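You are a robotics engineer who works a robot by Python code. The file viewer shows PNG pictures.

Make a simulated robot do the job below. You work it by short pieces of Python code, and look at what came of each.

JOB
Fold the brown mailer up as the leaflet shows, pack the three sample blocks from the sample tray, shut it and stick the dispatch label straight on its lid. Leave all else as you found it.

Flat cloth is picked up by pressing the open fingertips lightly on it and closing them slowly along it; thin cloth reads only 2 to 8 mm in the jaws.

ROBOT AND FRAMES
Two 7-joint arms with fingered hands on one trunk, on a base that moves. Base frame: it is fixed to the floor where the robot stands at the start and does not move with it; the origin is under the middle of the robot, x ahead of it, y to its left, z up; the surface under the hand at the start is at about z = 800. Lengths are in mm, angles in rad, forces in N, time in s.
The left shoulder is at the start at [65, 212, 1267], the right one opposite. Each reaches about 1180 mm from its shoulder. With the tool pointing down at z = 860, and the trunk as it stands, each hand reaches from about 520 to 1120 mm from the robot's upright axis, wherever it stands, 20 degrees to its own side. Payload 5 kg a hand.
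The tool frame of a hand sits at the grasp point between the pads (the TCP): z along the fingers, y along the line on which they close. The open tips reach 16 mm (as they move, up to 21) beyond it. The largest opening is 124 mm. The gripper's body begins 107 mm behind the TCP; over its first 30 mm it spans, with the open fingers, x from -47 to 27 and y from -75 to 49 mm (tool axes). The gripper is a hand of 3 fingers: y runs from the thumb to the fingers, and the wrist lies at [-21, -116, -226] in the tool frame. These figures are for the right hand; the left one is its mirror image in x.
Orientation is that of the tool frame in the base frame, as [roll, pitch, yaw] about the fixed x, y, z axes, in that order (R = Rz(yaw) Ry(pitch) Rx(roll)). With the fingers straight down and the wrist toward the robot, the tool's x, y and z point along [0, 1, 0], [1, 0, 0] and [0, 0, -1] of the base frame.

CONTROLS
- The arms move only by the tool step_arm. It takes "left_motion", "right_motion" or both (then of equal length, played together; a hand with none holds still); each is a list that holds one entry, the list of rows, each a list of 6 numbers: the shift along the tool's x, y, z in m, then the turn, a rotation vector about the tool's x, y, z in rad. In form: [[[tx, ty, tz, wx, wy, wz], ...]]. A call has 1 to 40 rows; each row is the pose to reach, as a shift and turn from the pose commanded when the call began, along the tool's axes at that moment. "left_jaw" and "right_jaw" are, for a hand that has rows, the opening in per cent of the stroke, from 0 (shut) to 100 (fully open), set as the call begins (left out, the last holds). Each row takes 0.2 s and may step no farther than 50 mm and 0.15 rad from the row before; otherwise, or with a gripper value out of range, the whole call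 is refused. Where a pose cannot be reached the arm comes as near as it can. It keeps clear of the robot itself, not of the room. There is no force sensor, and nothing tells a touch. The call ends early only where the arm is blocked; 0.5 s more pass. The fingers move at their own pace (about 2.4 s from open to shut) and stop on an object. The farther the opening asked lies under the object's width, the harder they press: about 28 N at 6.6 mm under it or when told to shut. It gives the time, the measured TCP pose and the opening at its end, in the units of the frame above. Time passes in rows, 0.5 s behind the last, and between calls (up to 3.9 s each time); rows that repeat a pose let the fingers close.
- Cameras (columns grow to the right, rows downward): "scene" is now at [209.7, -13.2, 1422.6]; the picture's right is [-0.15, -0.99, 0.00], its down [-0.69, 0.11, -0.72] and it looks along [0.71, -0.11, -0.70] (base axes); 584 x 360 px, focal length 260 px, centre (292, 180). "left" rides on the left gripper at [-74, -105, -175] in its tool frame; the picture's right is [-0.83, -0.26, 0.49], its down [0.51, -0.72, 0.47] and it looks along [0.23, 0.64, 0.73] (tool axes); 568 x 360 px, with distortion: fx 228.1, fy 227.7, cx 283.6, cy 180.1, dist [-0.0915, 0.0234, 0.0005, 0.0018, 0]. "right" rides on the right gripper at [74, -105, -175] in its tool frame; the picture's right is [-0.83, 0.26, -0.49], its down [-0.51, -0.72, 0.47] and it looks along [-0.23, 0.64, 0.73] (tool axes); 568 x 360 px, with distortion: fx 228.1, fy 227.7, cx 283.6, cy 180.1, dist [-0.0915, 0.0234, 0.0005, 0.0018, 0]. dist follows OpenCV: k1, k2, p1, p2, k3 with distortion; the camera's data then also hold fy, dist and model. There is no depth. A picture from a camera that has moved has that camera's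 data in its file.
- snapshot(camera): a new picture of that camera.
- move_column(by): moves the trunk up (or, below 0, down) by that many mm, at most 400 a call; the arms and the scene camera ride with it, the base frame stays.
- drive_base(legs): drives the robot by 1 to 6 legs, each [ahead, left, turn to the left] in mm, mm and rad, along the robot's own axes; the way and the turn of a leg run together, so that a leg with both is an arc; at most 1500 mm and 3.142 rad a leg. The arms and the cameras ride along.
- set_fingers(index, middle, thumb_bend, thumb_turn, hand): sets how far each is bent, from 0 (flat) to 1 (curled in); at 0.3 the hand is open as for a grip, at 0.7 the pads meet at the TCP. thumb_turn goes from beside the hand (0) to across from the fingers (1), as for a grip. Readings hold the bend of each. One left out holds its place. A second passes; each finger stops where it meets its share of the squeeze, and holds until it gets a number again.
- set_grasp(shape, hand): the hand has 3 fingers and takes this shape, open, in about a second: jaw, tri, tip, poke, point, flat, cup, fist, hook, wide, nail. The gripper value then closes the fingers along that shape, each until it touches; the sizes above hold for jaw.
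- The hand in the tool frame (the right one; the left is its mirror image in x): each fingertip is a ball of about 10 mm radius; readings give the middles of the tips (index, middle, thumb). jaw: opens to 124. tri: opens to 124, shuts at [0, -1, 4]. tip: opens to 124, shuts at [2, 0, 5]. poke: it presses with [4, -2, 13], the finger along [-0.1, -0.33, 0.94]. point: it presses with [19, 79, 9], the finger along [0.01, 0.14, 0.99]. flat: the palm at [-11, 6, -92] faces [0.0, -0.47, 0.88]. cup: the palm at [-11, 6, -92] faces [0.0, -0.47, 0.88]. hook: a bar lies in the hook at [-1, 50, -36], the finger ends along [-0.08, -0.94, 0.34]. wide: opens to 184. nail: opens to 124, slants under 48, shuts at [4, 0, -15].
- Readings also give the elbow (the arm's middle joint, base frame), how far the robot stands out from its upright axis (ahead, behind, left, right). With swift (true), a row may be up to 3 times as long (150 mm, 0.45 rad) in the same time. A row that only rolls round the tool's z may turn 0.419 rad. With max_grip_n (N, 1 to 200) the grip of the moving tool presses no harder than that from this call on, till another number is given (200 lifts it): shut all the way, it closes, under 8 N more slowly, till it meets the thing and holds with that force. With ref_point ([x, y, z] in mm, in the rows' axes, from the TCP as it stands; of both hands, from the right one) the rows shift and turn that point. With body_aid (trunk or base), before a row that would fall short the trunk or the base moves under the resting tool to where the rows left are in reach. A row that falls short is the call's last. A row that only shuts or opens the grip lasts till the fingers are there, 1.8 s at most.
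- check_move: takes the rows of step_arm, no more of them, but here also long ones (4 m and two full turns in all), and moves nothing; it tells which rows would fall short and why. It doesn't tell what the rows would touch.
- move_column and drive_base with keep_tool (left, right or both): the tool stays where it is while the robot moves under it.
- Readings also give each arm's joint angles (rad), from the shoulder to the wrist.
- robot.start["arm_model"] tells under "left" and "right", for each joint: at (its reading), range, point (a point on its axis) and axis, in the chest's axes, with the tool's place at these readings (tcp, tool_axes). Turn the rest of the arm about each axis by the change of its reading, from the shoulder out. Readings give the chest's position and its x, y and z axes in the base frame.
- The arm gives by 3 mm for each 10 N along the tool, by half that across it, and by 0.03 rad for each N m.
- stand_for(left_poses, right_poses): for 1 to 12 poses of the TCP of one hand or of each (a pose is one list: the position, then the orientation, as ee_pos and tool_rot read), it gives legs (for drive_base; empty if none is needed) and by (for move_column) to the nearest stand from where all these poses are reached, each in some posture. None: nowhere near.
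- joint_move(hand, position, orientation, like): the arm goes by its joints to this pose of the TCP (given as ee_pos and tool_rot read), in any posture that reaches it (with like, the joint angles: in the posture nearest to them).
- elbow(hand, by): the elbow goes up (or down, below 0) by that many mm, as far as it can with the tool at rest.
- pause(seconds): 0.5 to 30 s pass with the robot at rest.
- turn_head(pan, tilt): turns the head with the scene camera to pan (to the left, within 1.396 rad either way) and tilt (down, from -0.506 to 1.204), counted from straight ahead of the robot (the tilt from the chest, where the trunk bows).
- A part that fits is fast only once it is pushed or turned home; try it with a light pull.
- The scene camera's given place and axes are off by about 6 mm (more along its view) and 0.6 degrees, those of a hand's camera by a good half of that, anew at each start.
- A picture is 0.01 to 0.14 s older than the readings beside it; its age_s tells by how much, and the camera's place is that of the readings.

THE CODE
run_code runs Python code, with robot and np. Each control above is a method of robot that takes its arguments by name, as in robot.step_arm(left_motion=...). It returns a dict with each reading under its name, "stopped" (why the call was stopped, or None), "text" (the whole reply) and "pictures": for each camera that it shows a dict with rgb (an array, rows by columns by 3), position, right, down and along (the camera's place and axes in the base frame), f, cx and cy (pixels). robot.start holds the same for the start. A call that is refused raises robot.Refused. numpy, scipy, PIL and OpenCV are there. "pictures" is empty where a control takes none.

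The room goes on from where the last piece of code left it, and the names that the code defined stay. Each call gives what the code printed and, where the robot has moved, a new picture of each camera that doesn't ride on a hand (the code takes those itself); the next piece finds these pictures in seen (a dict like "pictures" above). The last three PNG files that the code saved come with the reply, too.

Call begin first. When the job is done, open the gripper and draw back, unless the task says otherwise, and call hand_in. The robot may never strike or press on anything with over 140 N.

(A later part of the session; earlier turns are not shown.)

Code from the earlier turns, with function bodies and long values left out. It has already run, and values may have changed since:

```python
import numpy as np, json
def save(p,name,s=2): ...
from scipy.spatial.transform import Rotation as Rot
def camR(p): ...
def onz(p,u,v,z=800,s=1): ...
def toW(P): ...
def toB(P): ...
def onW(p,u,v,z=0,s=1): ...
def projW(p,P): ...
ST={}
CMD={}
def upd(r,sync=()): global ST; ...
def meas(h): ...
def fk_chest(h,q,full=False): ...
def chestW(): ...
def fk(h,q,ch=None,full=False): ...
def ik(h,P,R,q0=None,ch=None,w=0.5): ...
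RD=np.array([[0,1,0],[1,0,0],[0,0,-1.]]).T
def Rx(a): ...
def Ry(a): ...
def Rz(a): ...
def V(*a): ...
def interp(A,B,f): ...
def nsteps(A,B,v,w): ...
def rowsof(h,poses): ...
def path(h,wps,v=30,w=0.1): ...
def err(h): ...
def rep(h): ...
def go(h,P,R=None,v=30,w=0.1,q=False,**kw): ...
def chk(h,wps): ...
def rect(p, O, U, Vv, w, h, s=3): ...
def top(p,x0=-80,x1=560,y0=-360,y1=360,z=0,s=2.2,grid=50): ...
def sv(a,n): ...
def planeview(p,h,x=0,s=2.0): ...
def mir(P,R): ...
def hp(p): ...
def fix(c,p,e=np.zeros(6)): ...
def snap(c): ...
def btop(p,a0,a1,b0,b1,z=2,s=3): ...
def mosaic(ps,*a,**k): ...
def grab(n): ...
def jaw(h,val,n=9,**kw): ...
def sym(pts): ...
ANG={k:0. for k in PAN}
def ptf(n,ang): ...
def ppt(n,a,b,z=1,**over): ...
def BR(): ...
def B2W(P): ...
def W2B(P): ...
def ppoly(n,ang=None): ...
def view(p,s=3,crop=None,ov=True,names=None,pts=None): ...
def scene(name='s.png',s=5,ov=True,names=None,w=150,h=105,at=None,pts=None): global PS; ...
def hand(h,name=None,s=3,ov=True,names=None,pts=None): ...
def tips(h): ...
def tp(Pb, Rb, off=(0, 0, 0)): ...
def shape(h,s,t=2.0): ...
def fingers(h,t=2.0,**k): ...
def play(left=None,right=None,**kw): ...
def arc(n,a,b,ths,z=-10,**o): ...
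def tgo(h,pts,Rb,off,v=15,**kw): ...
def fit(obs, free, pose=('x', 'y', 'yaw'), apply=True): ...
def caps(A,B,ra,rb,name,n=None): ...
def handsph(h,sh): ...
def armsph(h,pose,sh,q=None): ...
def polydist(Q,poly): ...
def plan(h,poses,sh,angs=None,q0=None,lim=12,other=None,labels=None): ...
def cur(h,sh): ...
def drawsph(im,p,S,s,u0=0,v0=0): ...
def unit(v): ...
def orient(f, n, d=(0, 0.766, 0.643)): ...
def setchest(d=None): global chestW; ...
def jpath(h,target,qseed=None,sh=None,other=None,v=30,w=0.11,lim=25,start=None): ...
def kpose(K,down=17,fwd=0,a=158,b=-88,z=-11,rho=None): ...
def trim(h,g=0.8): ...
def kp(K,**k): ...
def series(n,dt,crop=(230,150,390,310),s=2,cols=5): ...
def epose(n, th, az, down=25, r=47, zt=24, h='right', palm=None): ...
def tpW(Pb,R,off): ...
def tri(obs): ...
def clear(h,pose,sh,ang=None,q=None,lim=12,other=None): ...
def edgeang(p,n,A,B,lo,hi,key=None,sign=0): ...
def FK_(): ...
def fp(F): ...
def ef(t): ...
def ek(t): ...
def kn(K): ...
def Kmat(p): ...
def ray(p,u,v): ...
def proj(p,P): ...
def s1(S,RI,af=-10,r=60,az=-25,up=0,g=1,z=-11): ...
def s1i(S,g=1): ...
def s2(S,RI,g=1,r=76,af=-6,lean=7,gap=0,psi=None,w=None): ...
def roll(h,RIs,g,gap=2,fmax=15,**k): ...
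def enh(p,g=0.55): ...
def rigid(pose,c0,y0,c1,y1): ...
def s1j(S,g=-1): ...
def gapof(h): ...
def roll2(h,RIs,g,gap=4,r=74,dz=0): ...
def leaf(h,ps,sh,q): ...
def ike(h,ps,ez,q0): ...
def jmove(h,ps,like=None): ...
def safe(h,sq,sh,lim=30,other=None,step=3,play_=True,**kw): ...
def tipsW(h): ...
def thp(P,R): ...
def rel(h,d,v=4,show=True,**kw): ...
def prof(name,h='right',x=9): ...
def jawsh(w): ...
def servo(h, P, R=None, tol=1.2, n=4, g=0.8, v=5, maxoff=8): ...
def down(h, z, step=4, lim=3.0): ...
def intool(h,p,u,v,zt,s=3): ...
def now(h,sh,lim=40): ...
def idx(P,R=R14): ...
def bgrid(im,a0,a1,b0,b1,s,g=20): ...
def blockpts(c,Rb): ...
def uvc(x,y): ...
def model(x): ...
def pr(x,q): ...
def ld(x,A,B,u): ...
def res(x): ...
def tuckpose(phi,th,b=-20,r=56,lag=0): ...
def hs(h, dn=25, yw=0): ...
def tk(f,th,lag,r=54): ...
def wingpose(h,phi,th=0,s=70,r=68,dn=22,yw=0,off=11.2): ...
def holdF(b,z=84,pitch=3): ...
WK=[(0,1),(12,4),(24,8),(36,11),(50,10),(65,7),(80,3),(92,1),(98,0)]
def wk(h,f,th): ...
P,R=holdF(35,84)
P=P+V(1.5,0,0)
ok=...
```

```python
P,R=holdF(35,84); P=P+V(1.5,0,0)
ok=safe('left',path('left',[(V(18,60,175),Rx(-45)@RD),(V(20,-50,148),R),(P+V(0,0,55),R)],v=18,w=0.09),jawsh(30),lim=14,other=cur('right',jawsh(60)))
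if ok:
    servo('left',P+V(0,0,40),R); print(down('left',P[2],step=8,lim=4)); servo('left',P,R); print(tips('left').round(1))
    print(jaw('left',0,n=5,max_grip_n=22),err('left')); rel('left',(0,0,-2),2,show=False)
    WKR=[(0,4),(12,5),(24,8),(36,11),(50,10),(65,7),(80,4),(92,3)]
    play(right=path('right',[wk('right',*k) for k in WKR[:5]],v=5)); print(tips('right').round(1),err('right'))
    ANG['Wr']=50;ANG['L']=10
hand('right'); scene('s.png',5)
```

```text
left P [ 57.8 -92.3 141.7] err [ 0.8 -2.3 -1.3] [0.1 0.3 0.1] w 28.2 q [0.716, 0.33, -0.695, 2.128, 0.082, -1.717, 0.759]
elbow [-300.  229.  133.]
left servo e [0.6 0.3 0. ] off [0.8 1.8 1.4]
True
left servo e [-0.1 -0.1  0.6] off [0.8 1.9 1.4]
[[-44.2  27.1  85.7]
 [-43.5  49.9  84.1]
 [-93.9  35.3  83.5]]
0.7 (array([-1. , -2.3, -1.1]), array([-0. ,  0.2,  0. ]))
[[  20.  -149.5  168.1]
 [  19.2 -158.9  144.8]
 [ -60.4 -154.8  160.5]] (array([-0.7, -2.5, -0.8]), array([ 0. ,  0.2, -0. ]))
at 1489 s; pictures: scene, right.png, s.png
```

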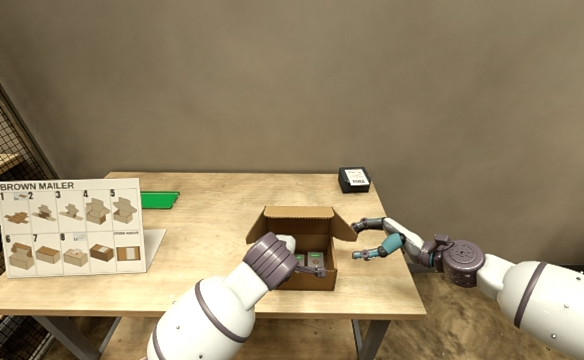

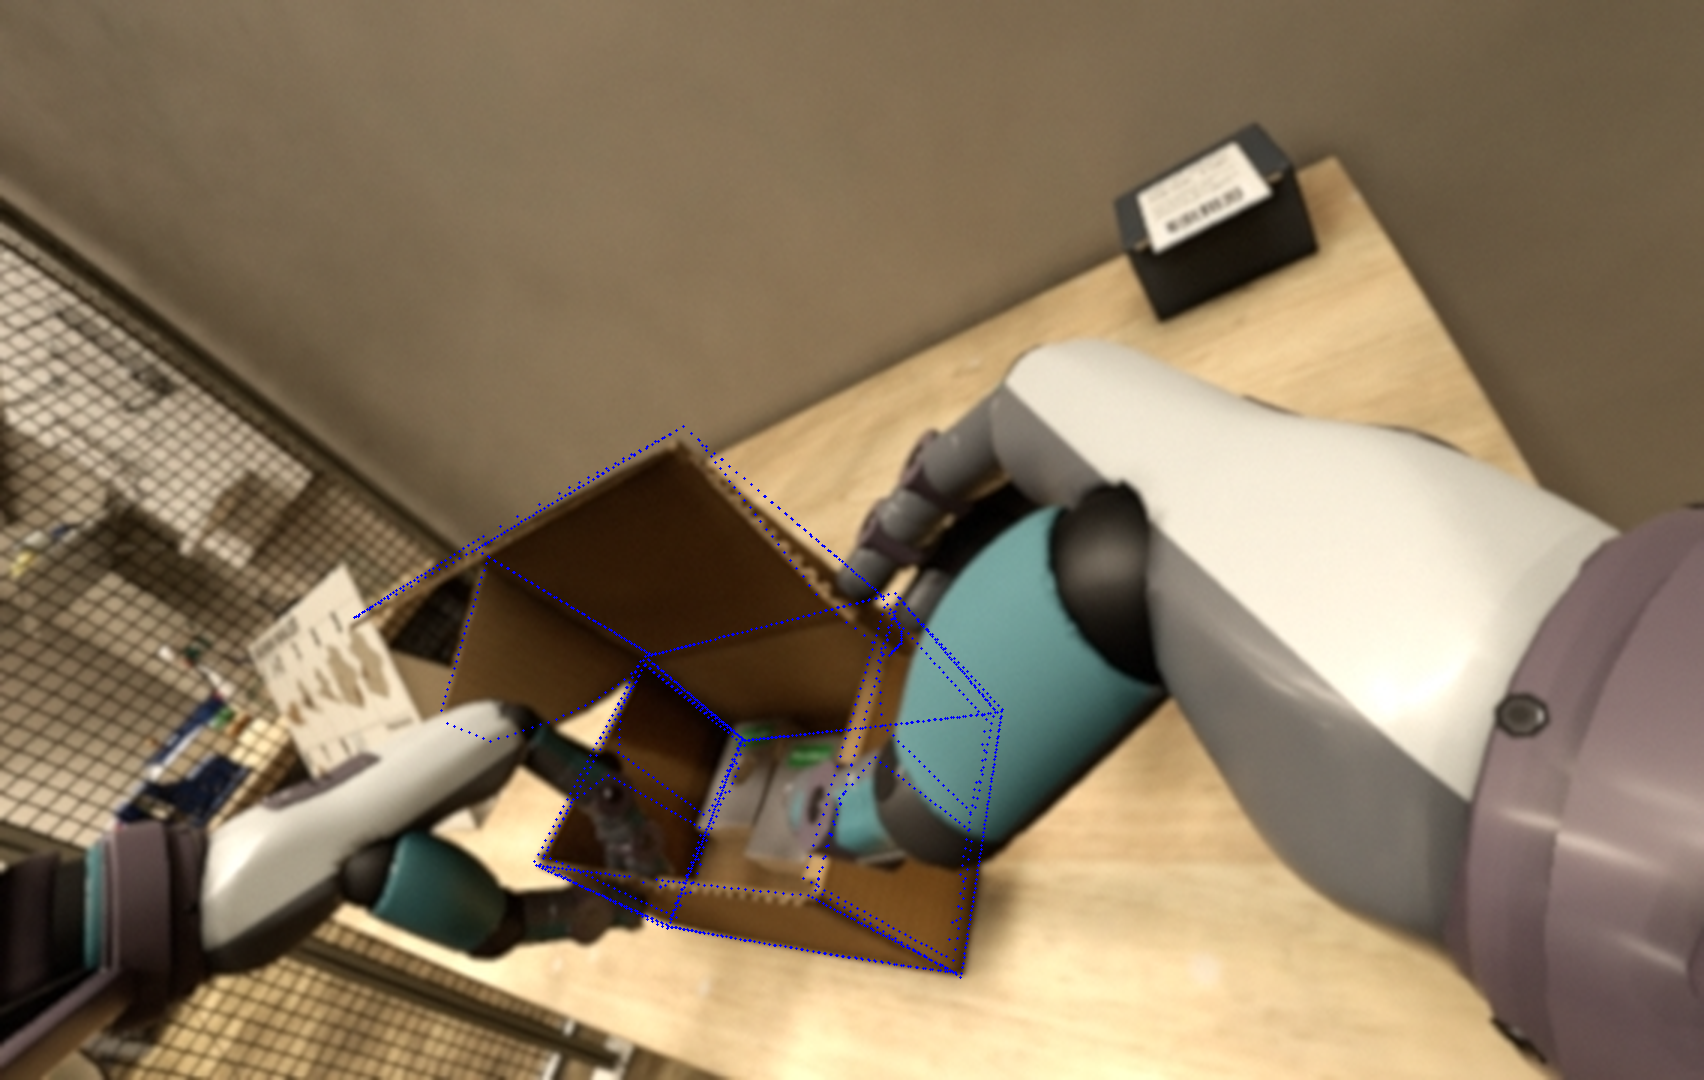

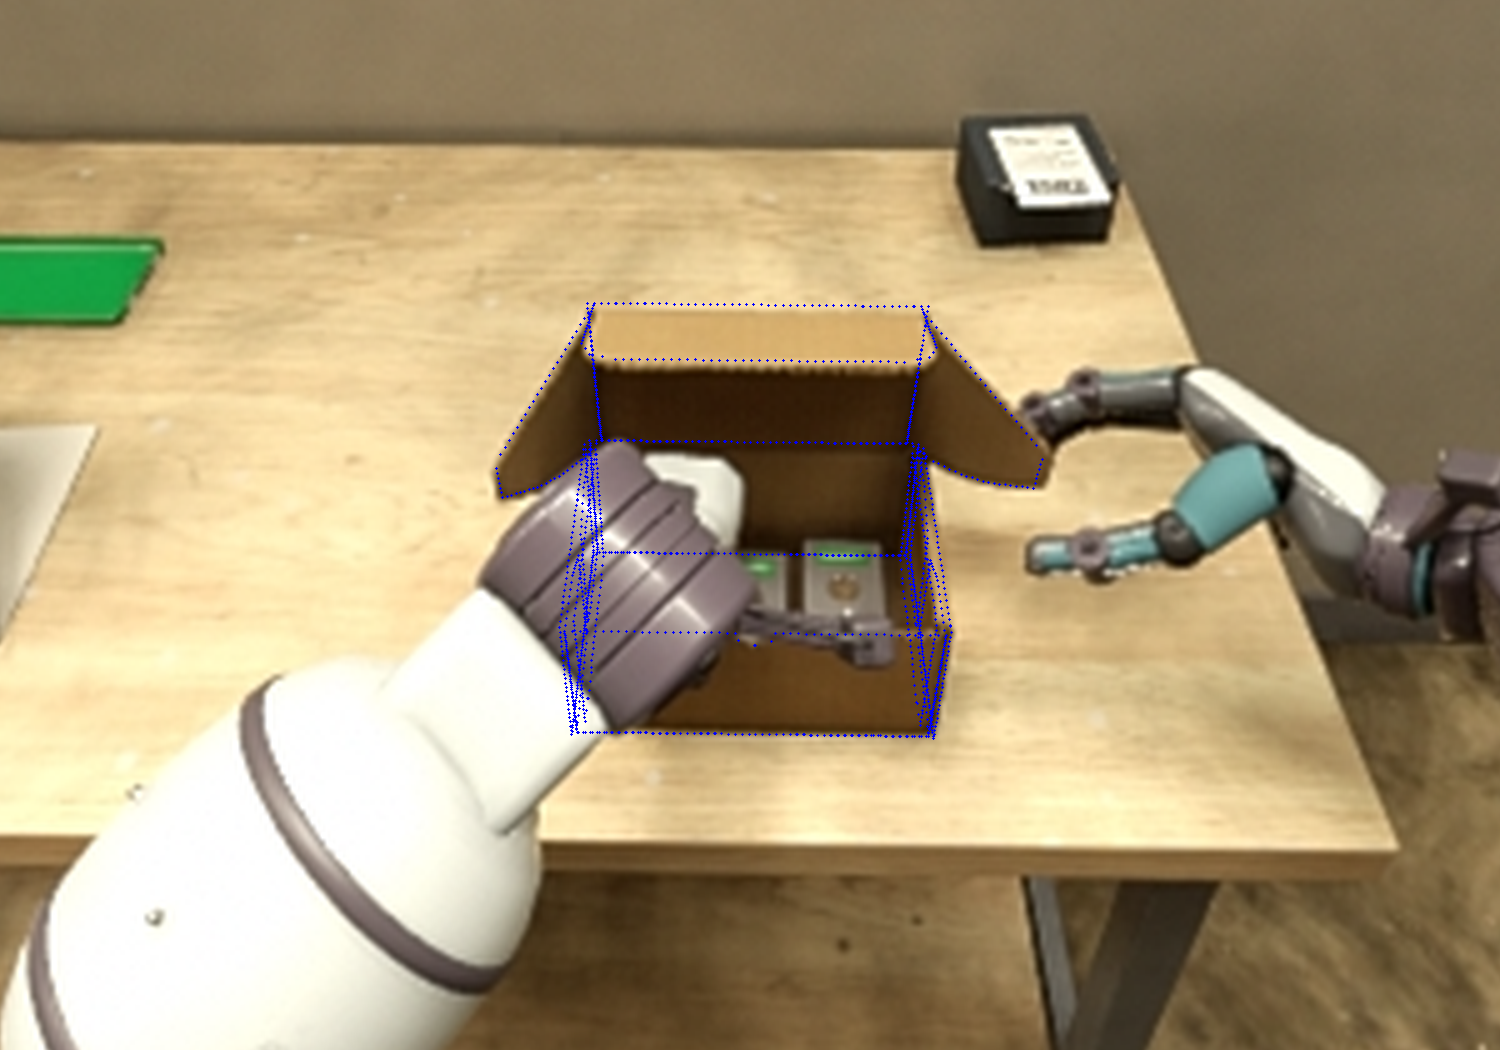

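```python
play(right=path('right',[wk('right',*k) for k in WKR[5:8]],v=5)); print(tips('right').round(1),err('right'))
ANG['Wr']=92;ANG['L']=4
scene('s1.png',5)
play(right=path('right',[wk('right',*k) for k in ((75,3),(58,3))],v=6)); rel('right',(0,-70,0),12)
ANG['Wr']=60
jaw('left',24,n=4,max_grip_n=200); rel('left',(0,0,55),12,show=False)
ok=safe('left',path('left',[(V(20,-50,148),holdF(35)[1]),(V(18,60,175),Rx(-45)@RD),tp((-20,230,180),hs('left',22))],v=18,w=0.09),jawsh(30),lim=12,other=cur('right',jawsh(60)))
hand('right'); scene('s.png',5)
```

```text
[[  13.4 -108.3  173.3]
 [  12.6 -117.7  150. ]
 [ -67.  -113.6  165.7]] (array([ 0.9, -2.2, -1.2]), array([ 0. ,  0.2, -0. ]))
right [[146.2, -336.0, 171.0], [146.1, -345.2, 148.6], [66.5, -341.2, 164.3]] err [-1.4 -0.8 -2.6]
left P [105.  105.4 177.6] err [ 0.   0.4 -2.4] [ 0.1 -0.1  0. ] w 27.4 q [0.394, 0.487, 0.068, 1.799, 1.468, -1.058, 0.389]
elbow [-435.  325.  123.]
at 1503 s; pictures: scene, s1.png, right.png, s.png
```

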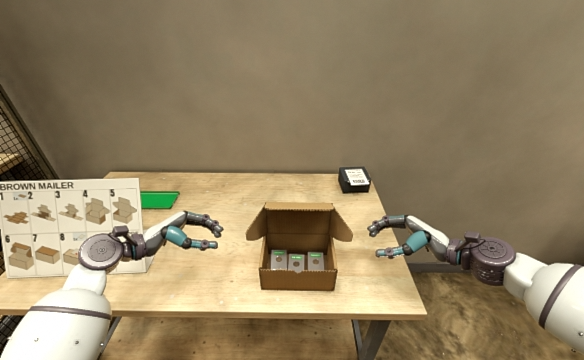

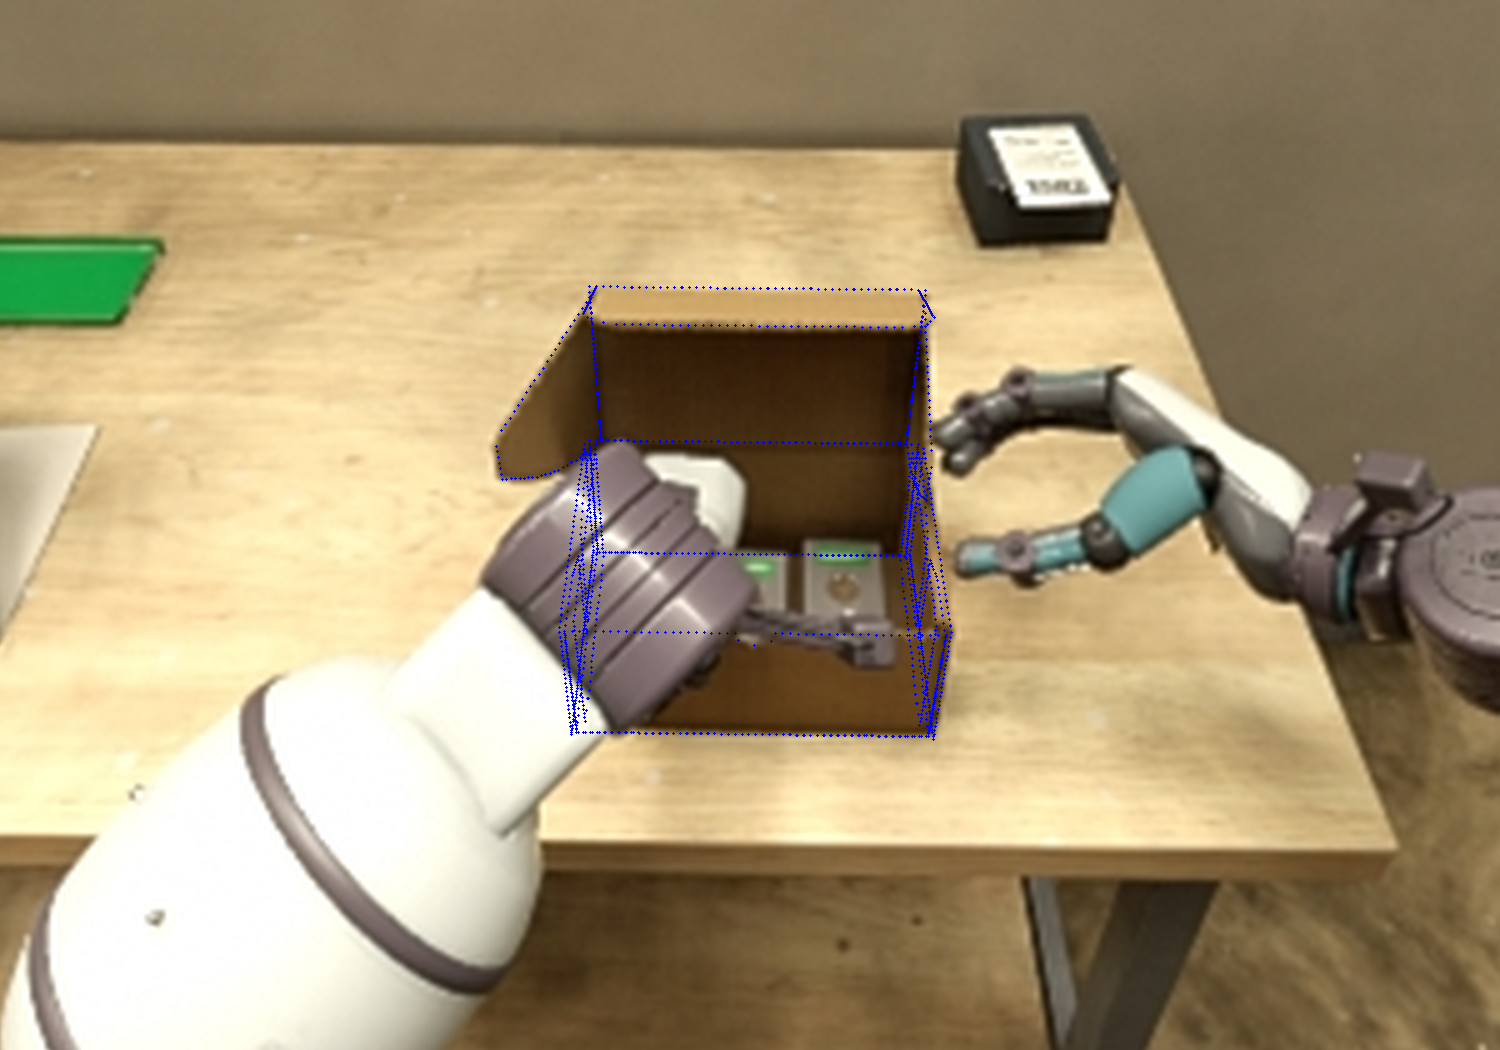

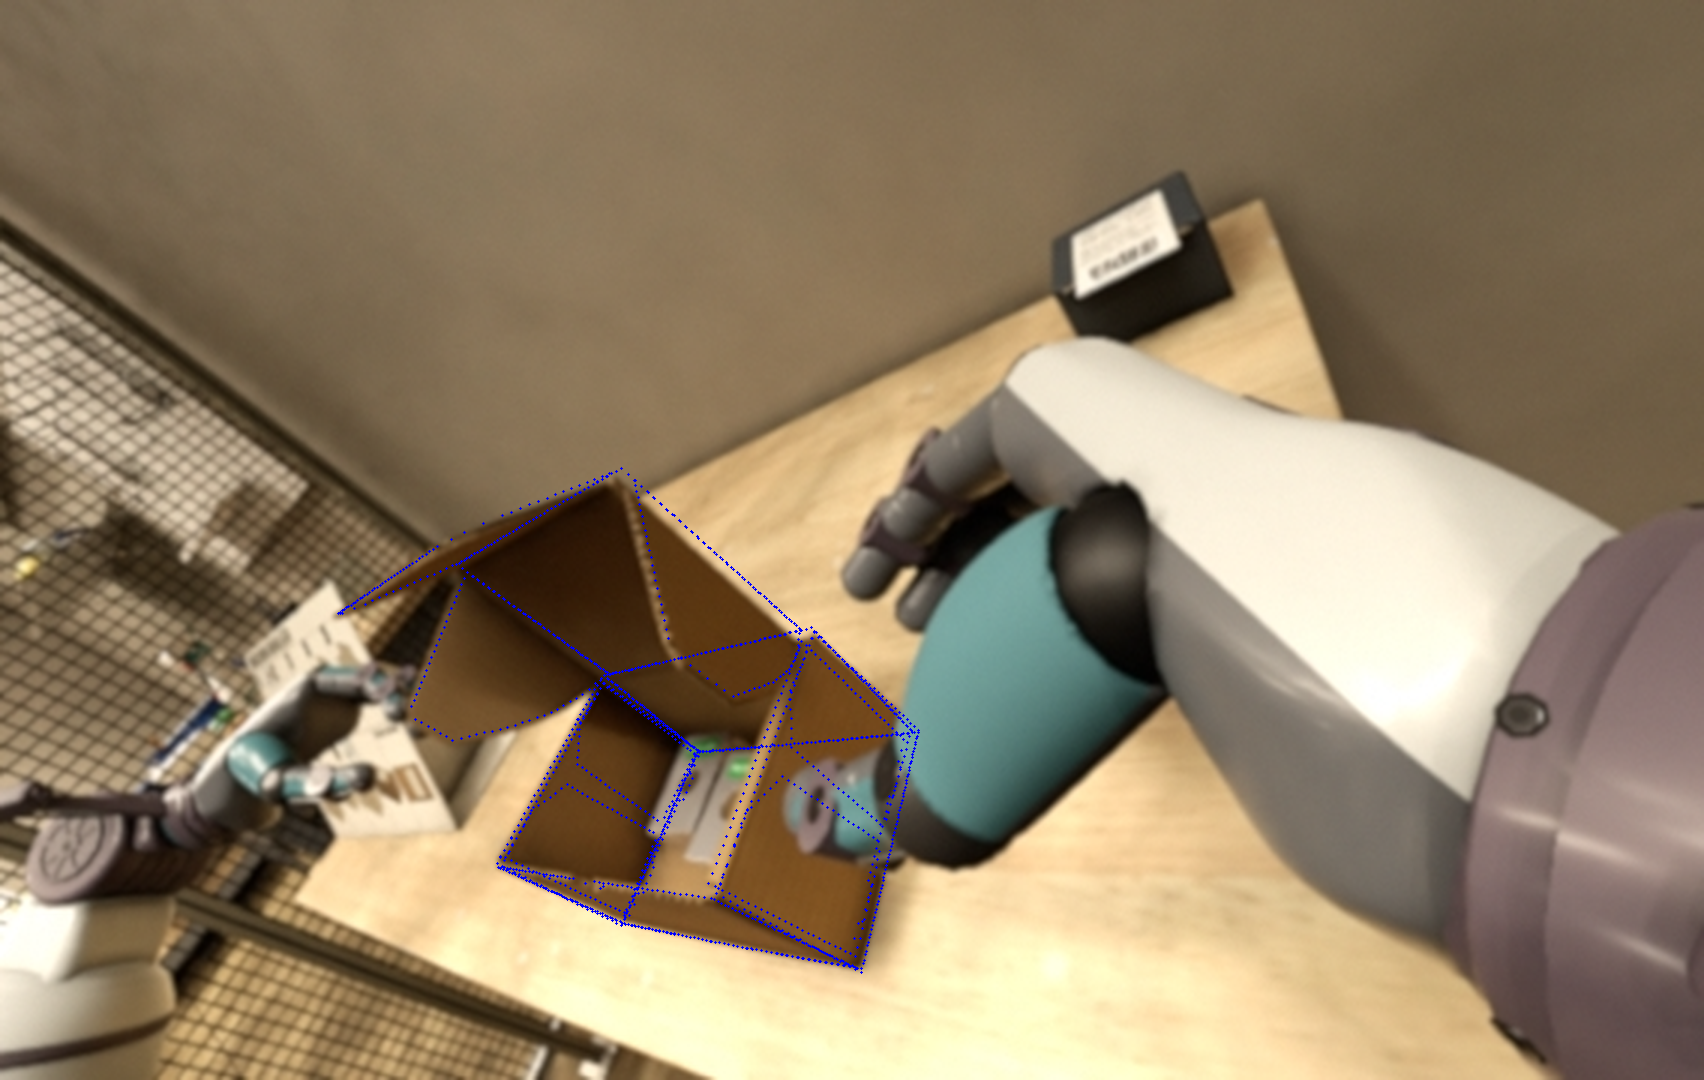

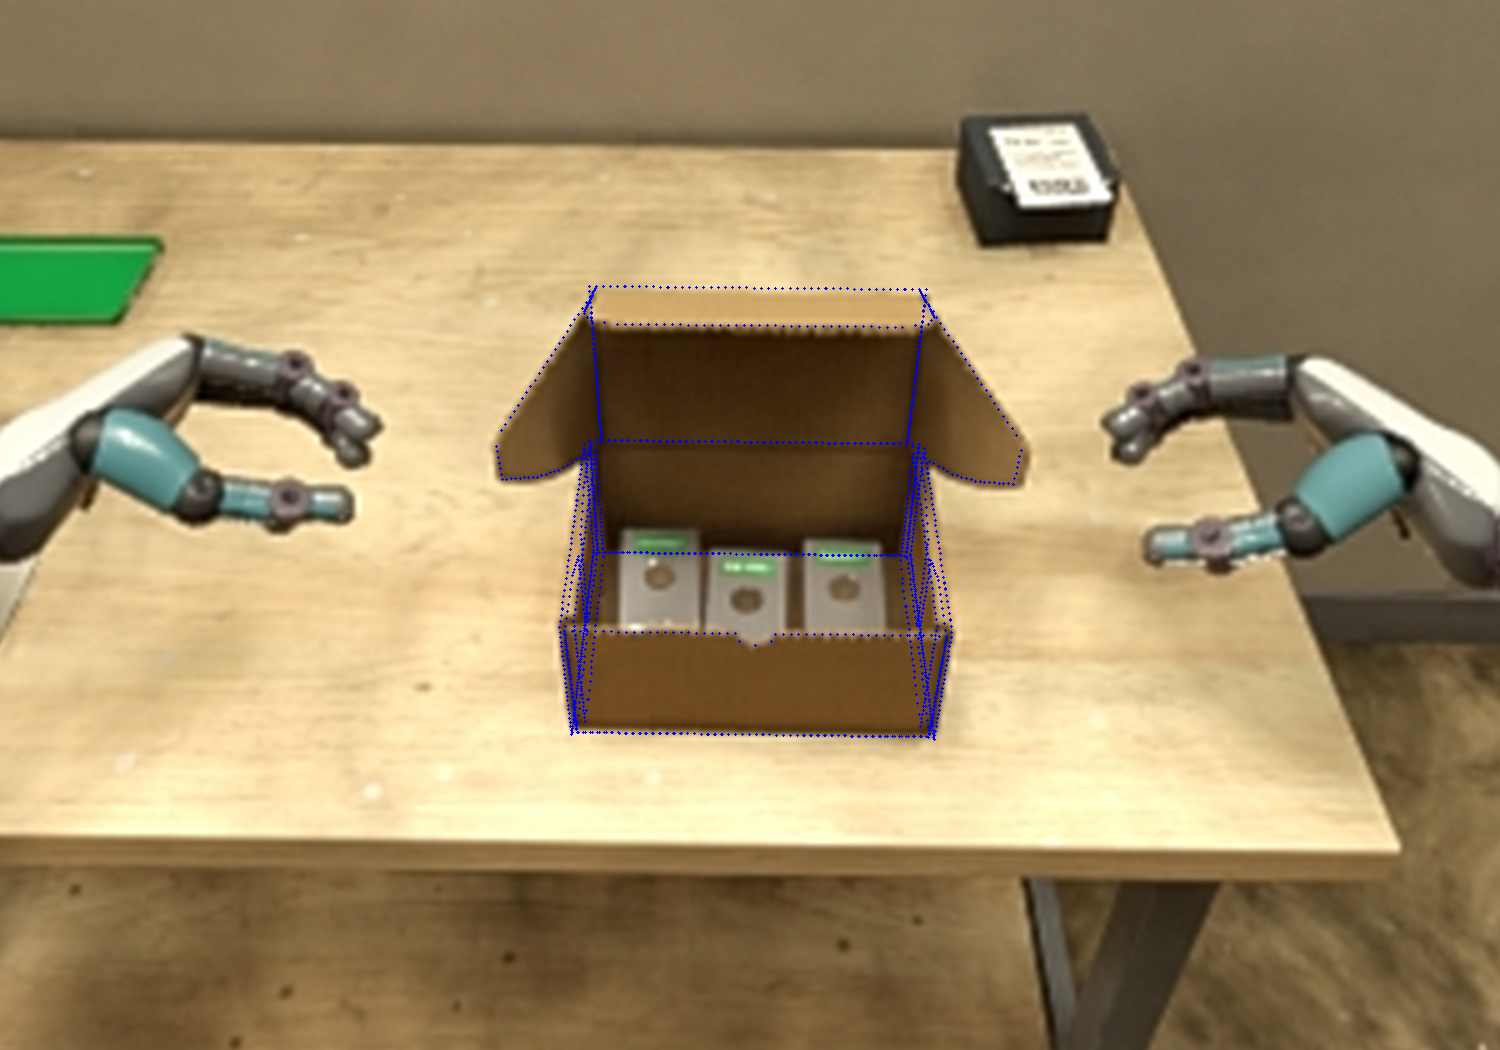

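```python
ANG['Wr']=59; ANG['L']=4.5
shape('right','poke',0); shape('left','poke',2.0); print(ST['right_fingertips'])
PK=np.array(ST['right_fingertips'][0]); PKL=np.array(ST['left_fingertips'][0])
def wp(h,phi,th,s=91,r=42,dn=22,yw=8,off=11.2):
    sg=-1 if h=='right' else 1; n='Wr' if h=='right' else 'Wl'
    return tp(ppt(n,170+s,sg*(97.5+r),1-off,**{'L':th,n:phi}),hs(h,dn,yw),PK if h=='right' else PKL)
ks=[(45,4.5),(60,4.5),(96,4.5),(96,30),(96,58)]
for h in ('right','left'):
    plan(h,[wp(h,*k) for k in ks],'poke',angs=[dict(Wr=max(k[0],60),Wl=max(k[0],60),L=k[1]) for k in ks],lim=16,labels=ks)
```

```text
right poke [0.67, 0.9, 1.0, 0.94] [[3.4, 8.4, 6.3], [-12.6, -3.9, -50.1], [14.1, -1.1, -46.6]]
left poke [0.71, 0.93, 1.0, 1.0] [[-3.9, 1.1, 4.7], [13.7, -4.4, -56.1], [-7.3, -3.8, -49.5]]
[[4.0, 1.2, 3.7], [-12.8, -4.8, -56.0], [8.7, -4.4, -50.5]]
(45, 4.5) e0 [ 0.7  0.9 -0.7  1.8  1.4 -0.4  0.9] el [-355. -691.  269.] Wr/idx3:10
(60, 4.5) e0 [ 0.7  0.9 -0.7  1.8  1.3 -0.4  1. ] el [-360. -691.  265.] Wr/idx3:-1 Wr/th2:10
(96, 4.5) e0 [ 0.7  0.9 -0.6  1.9  1.2 -0.4  1.1] el [-365. -677.  245.] Wr/idx3:0
(96, 30) e0 [ 0.6  0.9 -0.6  1.9  1.1 -0.3  1.1] el [-395. -684.  240.] Wr/idx3:0
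(96, 58) e0 [ 0.5  0.9 -0.7  1.9  1.1 -0.3  1. ] el [-410. -686.  236.] Wr/idx3:0 Ir/idx3:6 Rr/idx3:6 Sr/idx3:6 eFr/idx3:8
(45, 4.5) e0 [ 0.5  0.3 -0.   1.8  1.1 -1.   0.6] el [-388.  249.  102.] Wl/idx3:10
(60, 4.5) e0 [ 0.5  0.3 -0.   1.8  1.1 -1.   0.6] el [-396.  246.   99.] Wl/idx3:0 Wl/th2:11
(96, 4.5) e0 [ 0.5  0.3 -0.1  1.9  1.1 -1.   0.7] el [-404.  234.   93.] Wl/idx3:1
(96, 30) e0 [ 0.4  0.3 -0.   1.9  1.1 -0.9  0.6] el [-446.  235.   84.] Wl/idx3:1
(96, 58) e0 [ 0.3  0.3 -0.   1.9  1.1 -0.9  0.5] el [-478.  231.   79.] Wl/idx3:1 Rl/idx3:6 Il/idx3:7 Sl/idx3:7 eFl/idx3:8
at 1508 s; pictures: scene
```

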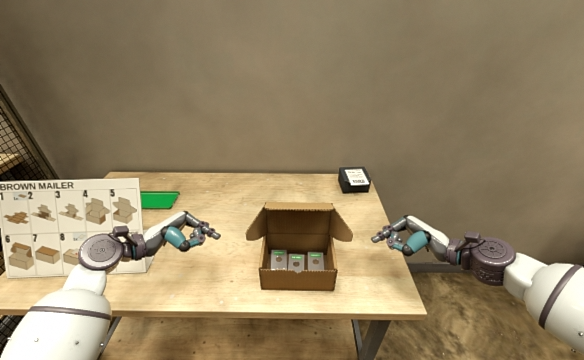

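```python
def both(L,R,v=5,w=0.1):
    a=path('left',L,v=v,w=w); b=path('right',R,v=v,w=w); n=max(len(a),len(b))
    def rs(s,h):
        s=[CMD[h]]+list(s); out=[]
        for t in np.linspace(0,len(s)-1,n+1)[1:]:
            i=min(int(t),len(s)-2); f=t-i
            out.append((s[i][0]*(1-f)+s[i+1][0]*f, Rot.from_rotvec(Rot.from_matrix(s[i+1][1]@s[i][1].T).as_rotvec()*f).as_matrix()@s[i][1]))
        return out
    play(left=rs(a,'left'),right=rs(b,'right'))
    for h in ('left','right'): print(h,'tip',tips(h)[0].round(1),'err',err(h)[0])
def wb(ks,v=4,dl=(0,0,0),dr=(0,0,0)):
    f=lambda h,d:[(wp(h,k[0],k[1],r=k[2])[0]+V(*d),wp(h,k[0],k[1])[1]) for k in ks]
    both(f('left',dl),f('right',dr),v=v)
wb([(44,4.5,48)],v=12,dl=(0,15,0),dr=(0,-15,0))
wb([(50,4.5,48)],v=5)
wb([(62,4.5,47),(75,4.5,45),(85,4.5,43),(94,4.5,42)],v=3)
ANG['Wl']=ANG['Wr']=94
hand('left'); hand('right'); scene('s.png',5)
```

```text
left tip [ 42.7 154.5 192.2] err [-0.8 -0.3 -2.4]
right tip [  43.  -156.9  193.9] err [-0.5 -2.1 -0.7]
left tip [ 37.5 137.4 191.9] err [-1.7  0.4 -2.6]
right tip [  38.1 -138.5  194.4] err [-1.2 -1.5 -0. ]
left tip [ 22.9 105.5 193.1] err [-1.9 -0.3 -1.8]
right tip [  25.6 -108.4  193.4] err [-0.5 -2.6 -0.6]
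at 1515 s; pictures: scene, left.png, right.png, s.png
```

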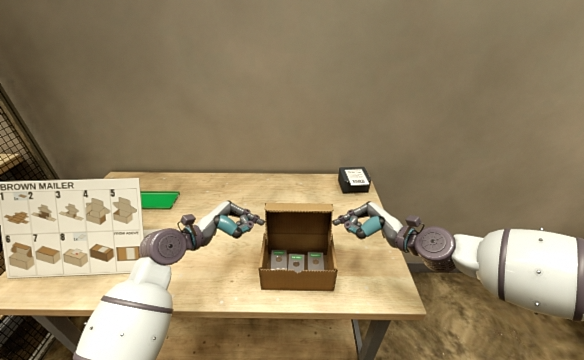

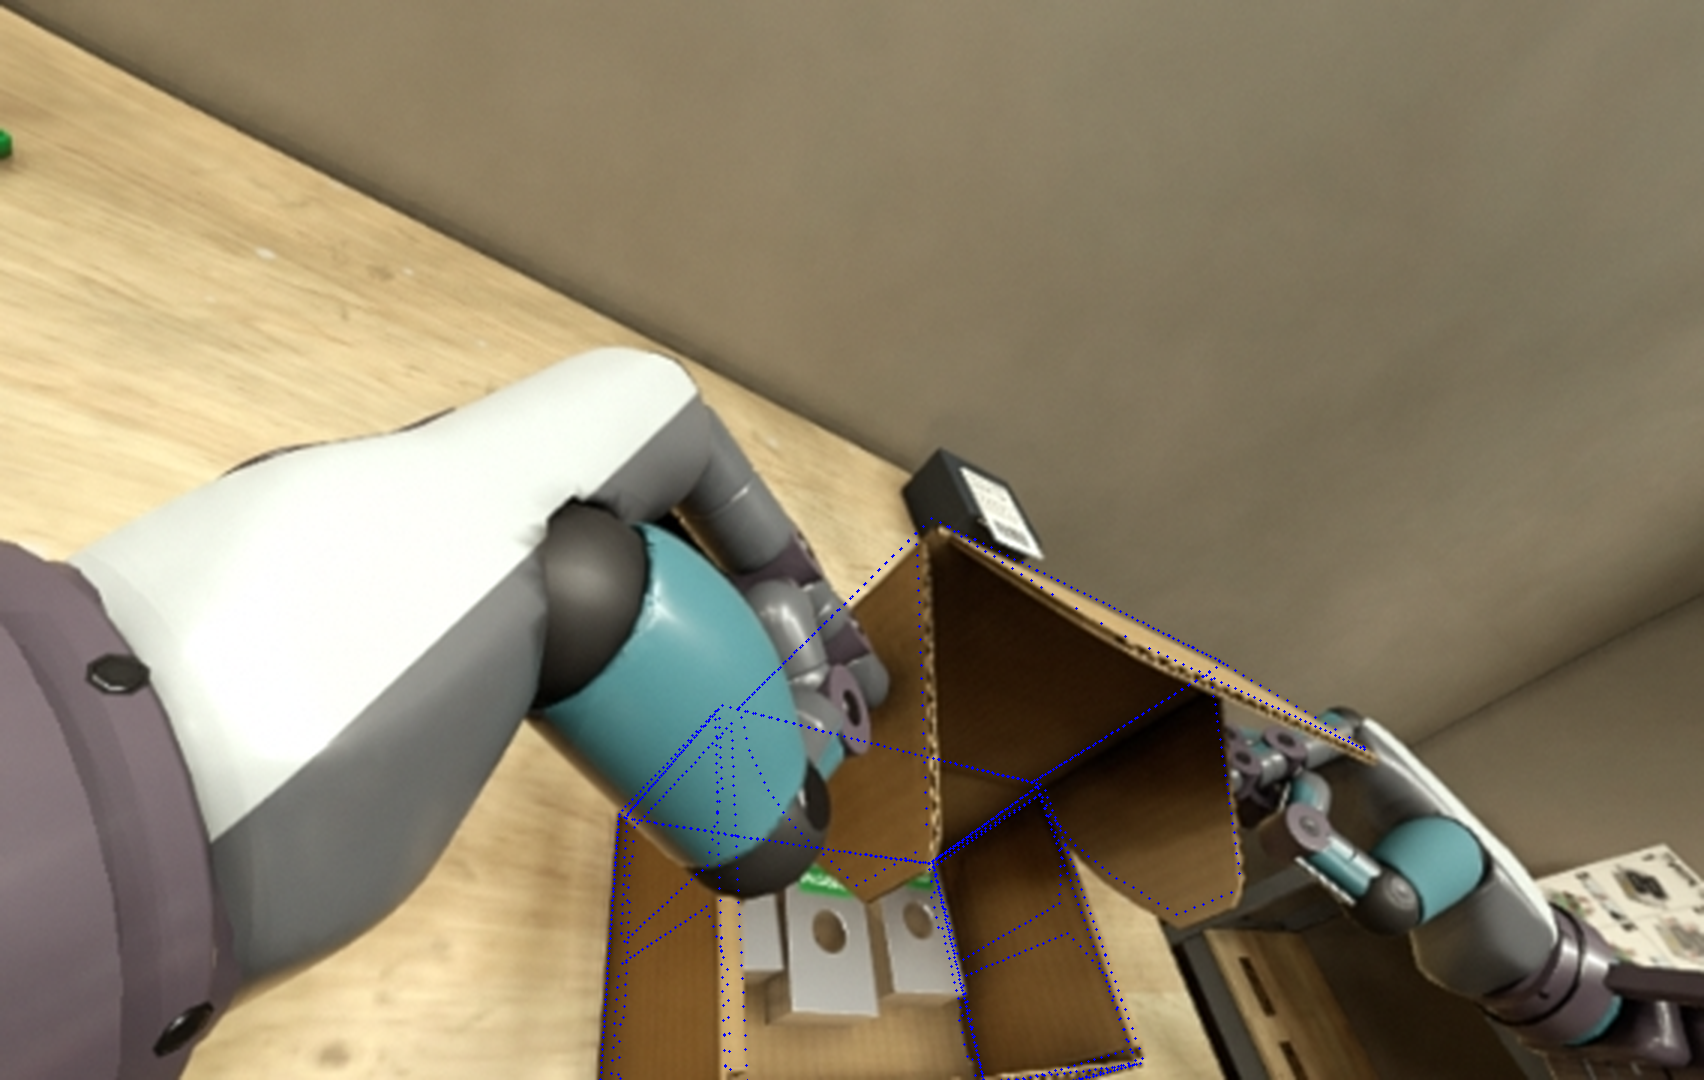

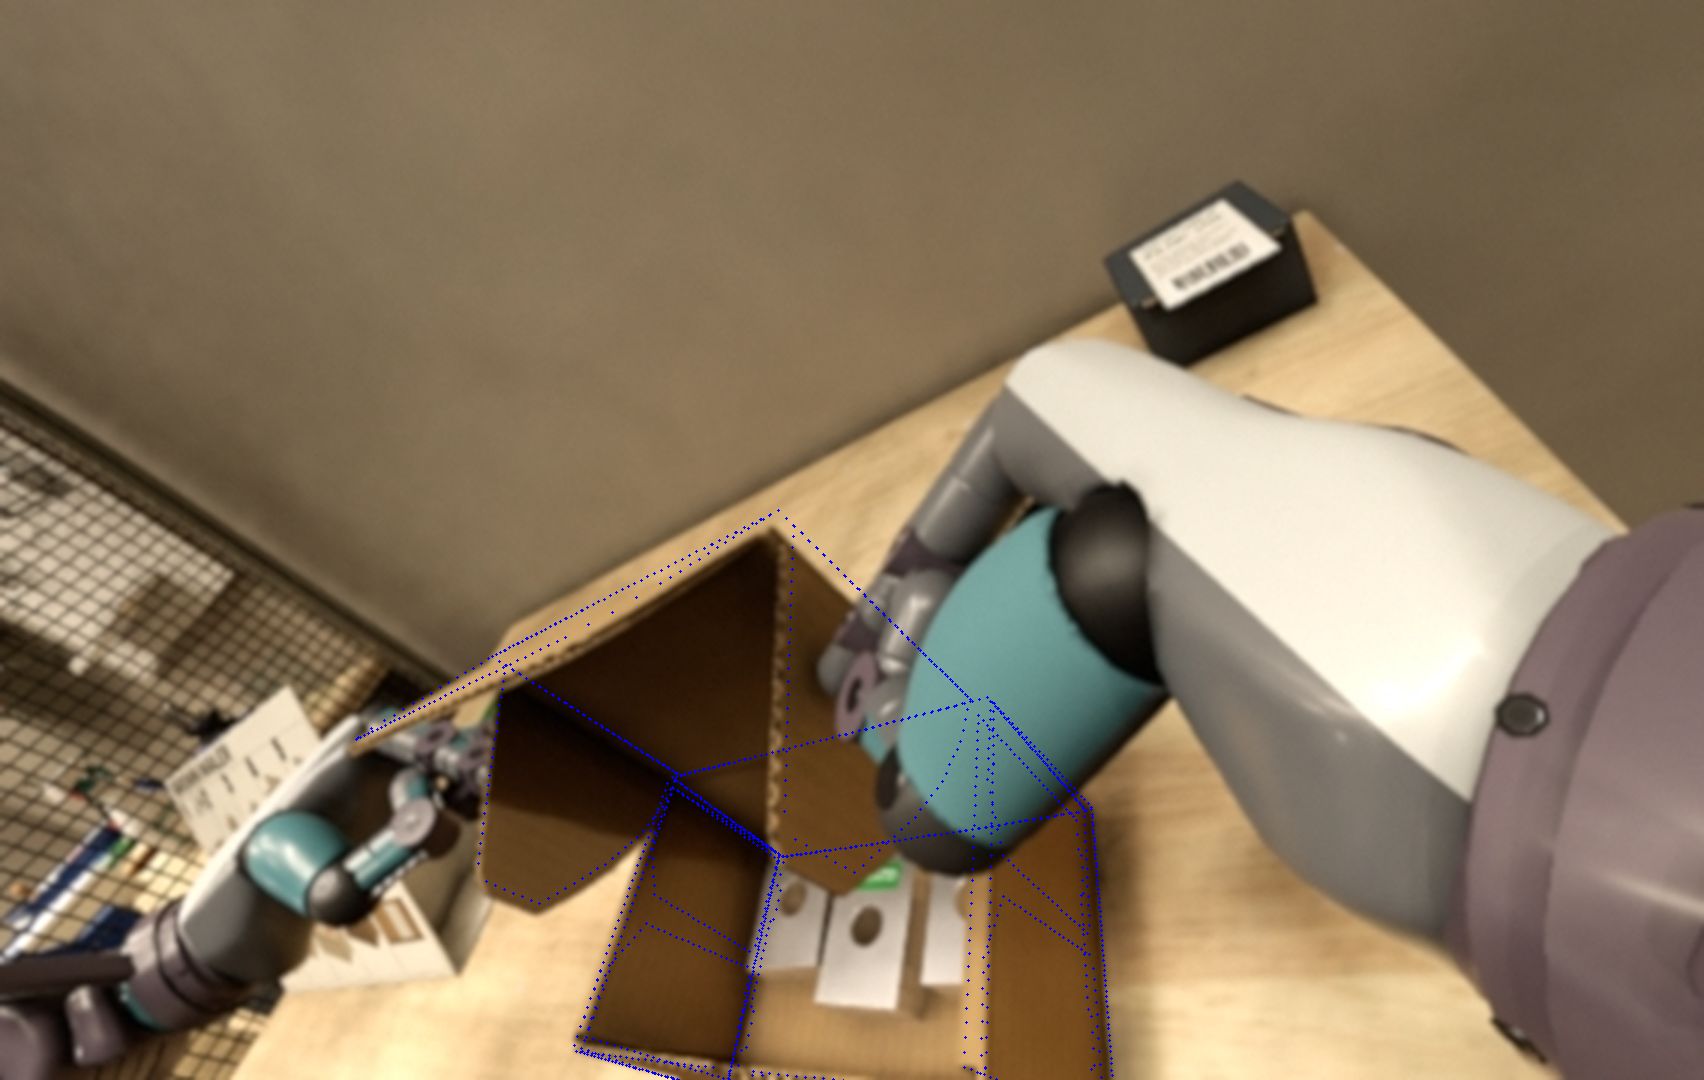

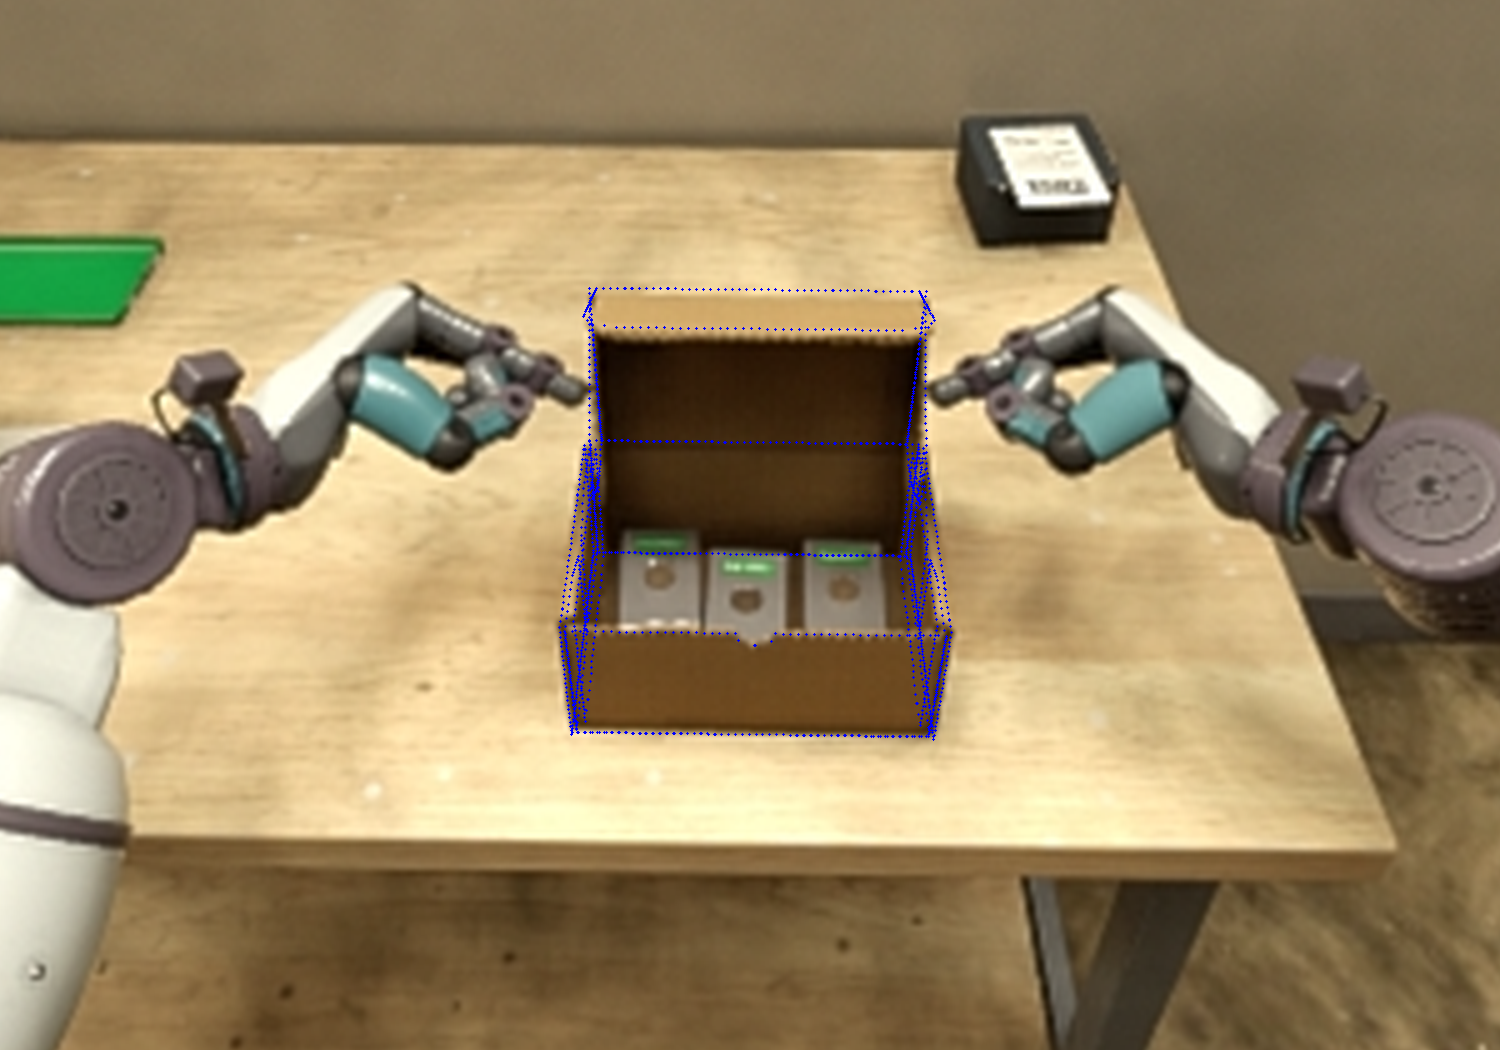

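```python
DL=(1,-0.5,1); DR=(0.5,3.2,0)
wb([(95,4.5,42)],v=2,dl=DL,dr=DR)
wb([(95,t,42) for t in (9,14,19)],v=3,dl=DL,dr=DR); ANG['L']=20; ANG['Wl']=ANG['Wr']=95
scene('s1.png',8,w=70,h=55)
wb([(95,t,42) for t in (24,29,34)],v=3,dl=DL,dr=DR); ANG['L']=35
hand('left'); scene('s.png',8,w=70,h=55)
```

```text
left tip [ 25.  105.3 194.7] err [-2.1  0.3 -1.9]
right tip [  26.1 -103.4  194.6] err [ 0.2 -1.6  0.4]
left tip [  5.4 104.1 181.1] err [ 0.2 -1.2 -1.4]
right tip [   6.6 -101.3  179.1] err [ 0.4  0.3 -0.3]
left tip [ -7.6 104.3 158. ] err [-1.2 -1.3 -2.7]
right tip [ -12.3 -101.8  160.7] err [-1.8 -1.5  1.2]
at 1521 s; pictures: scene, s1.png, left.png, s.png
```

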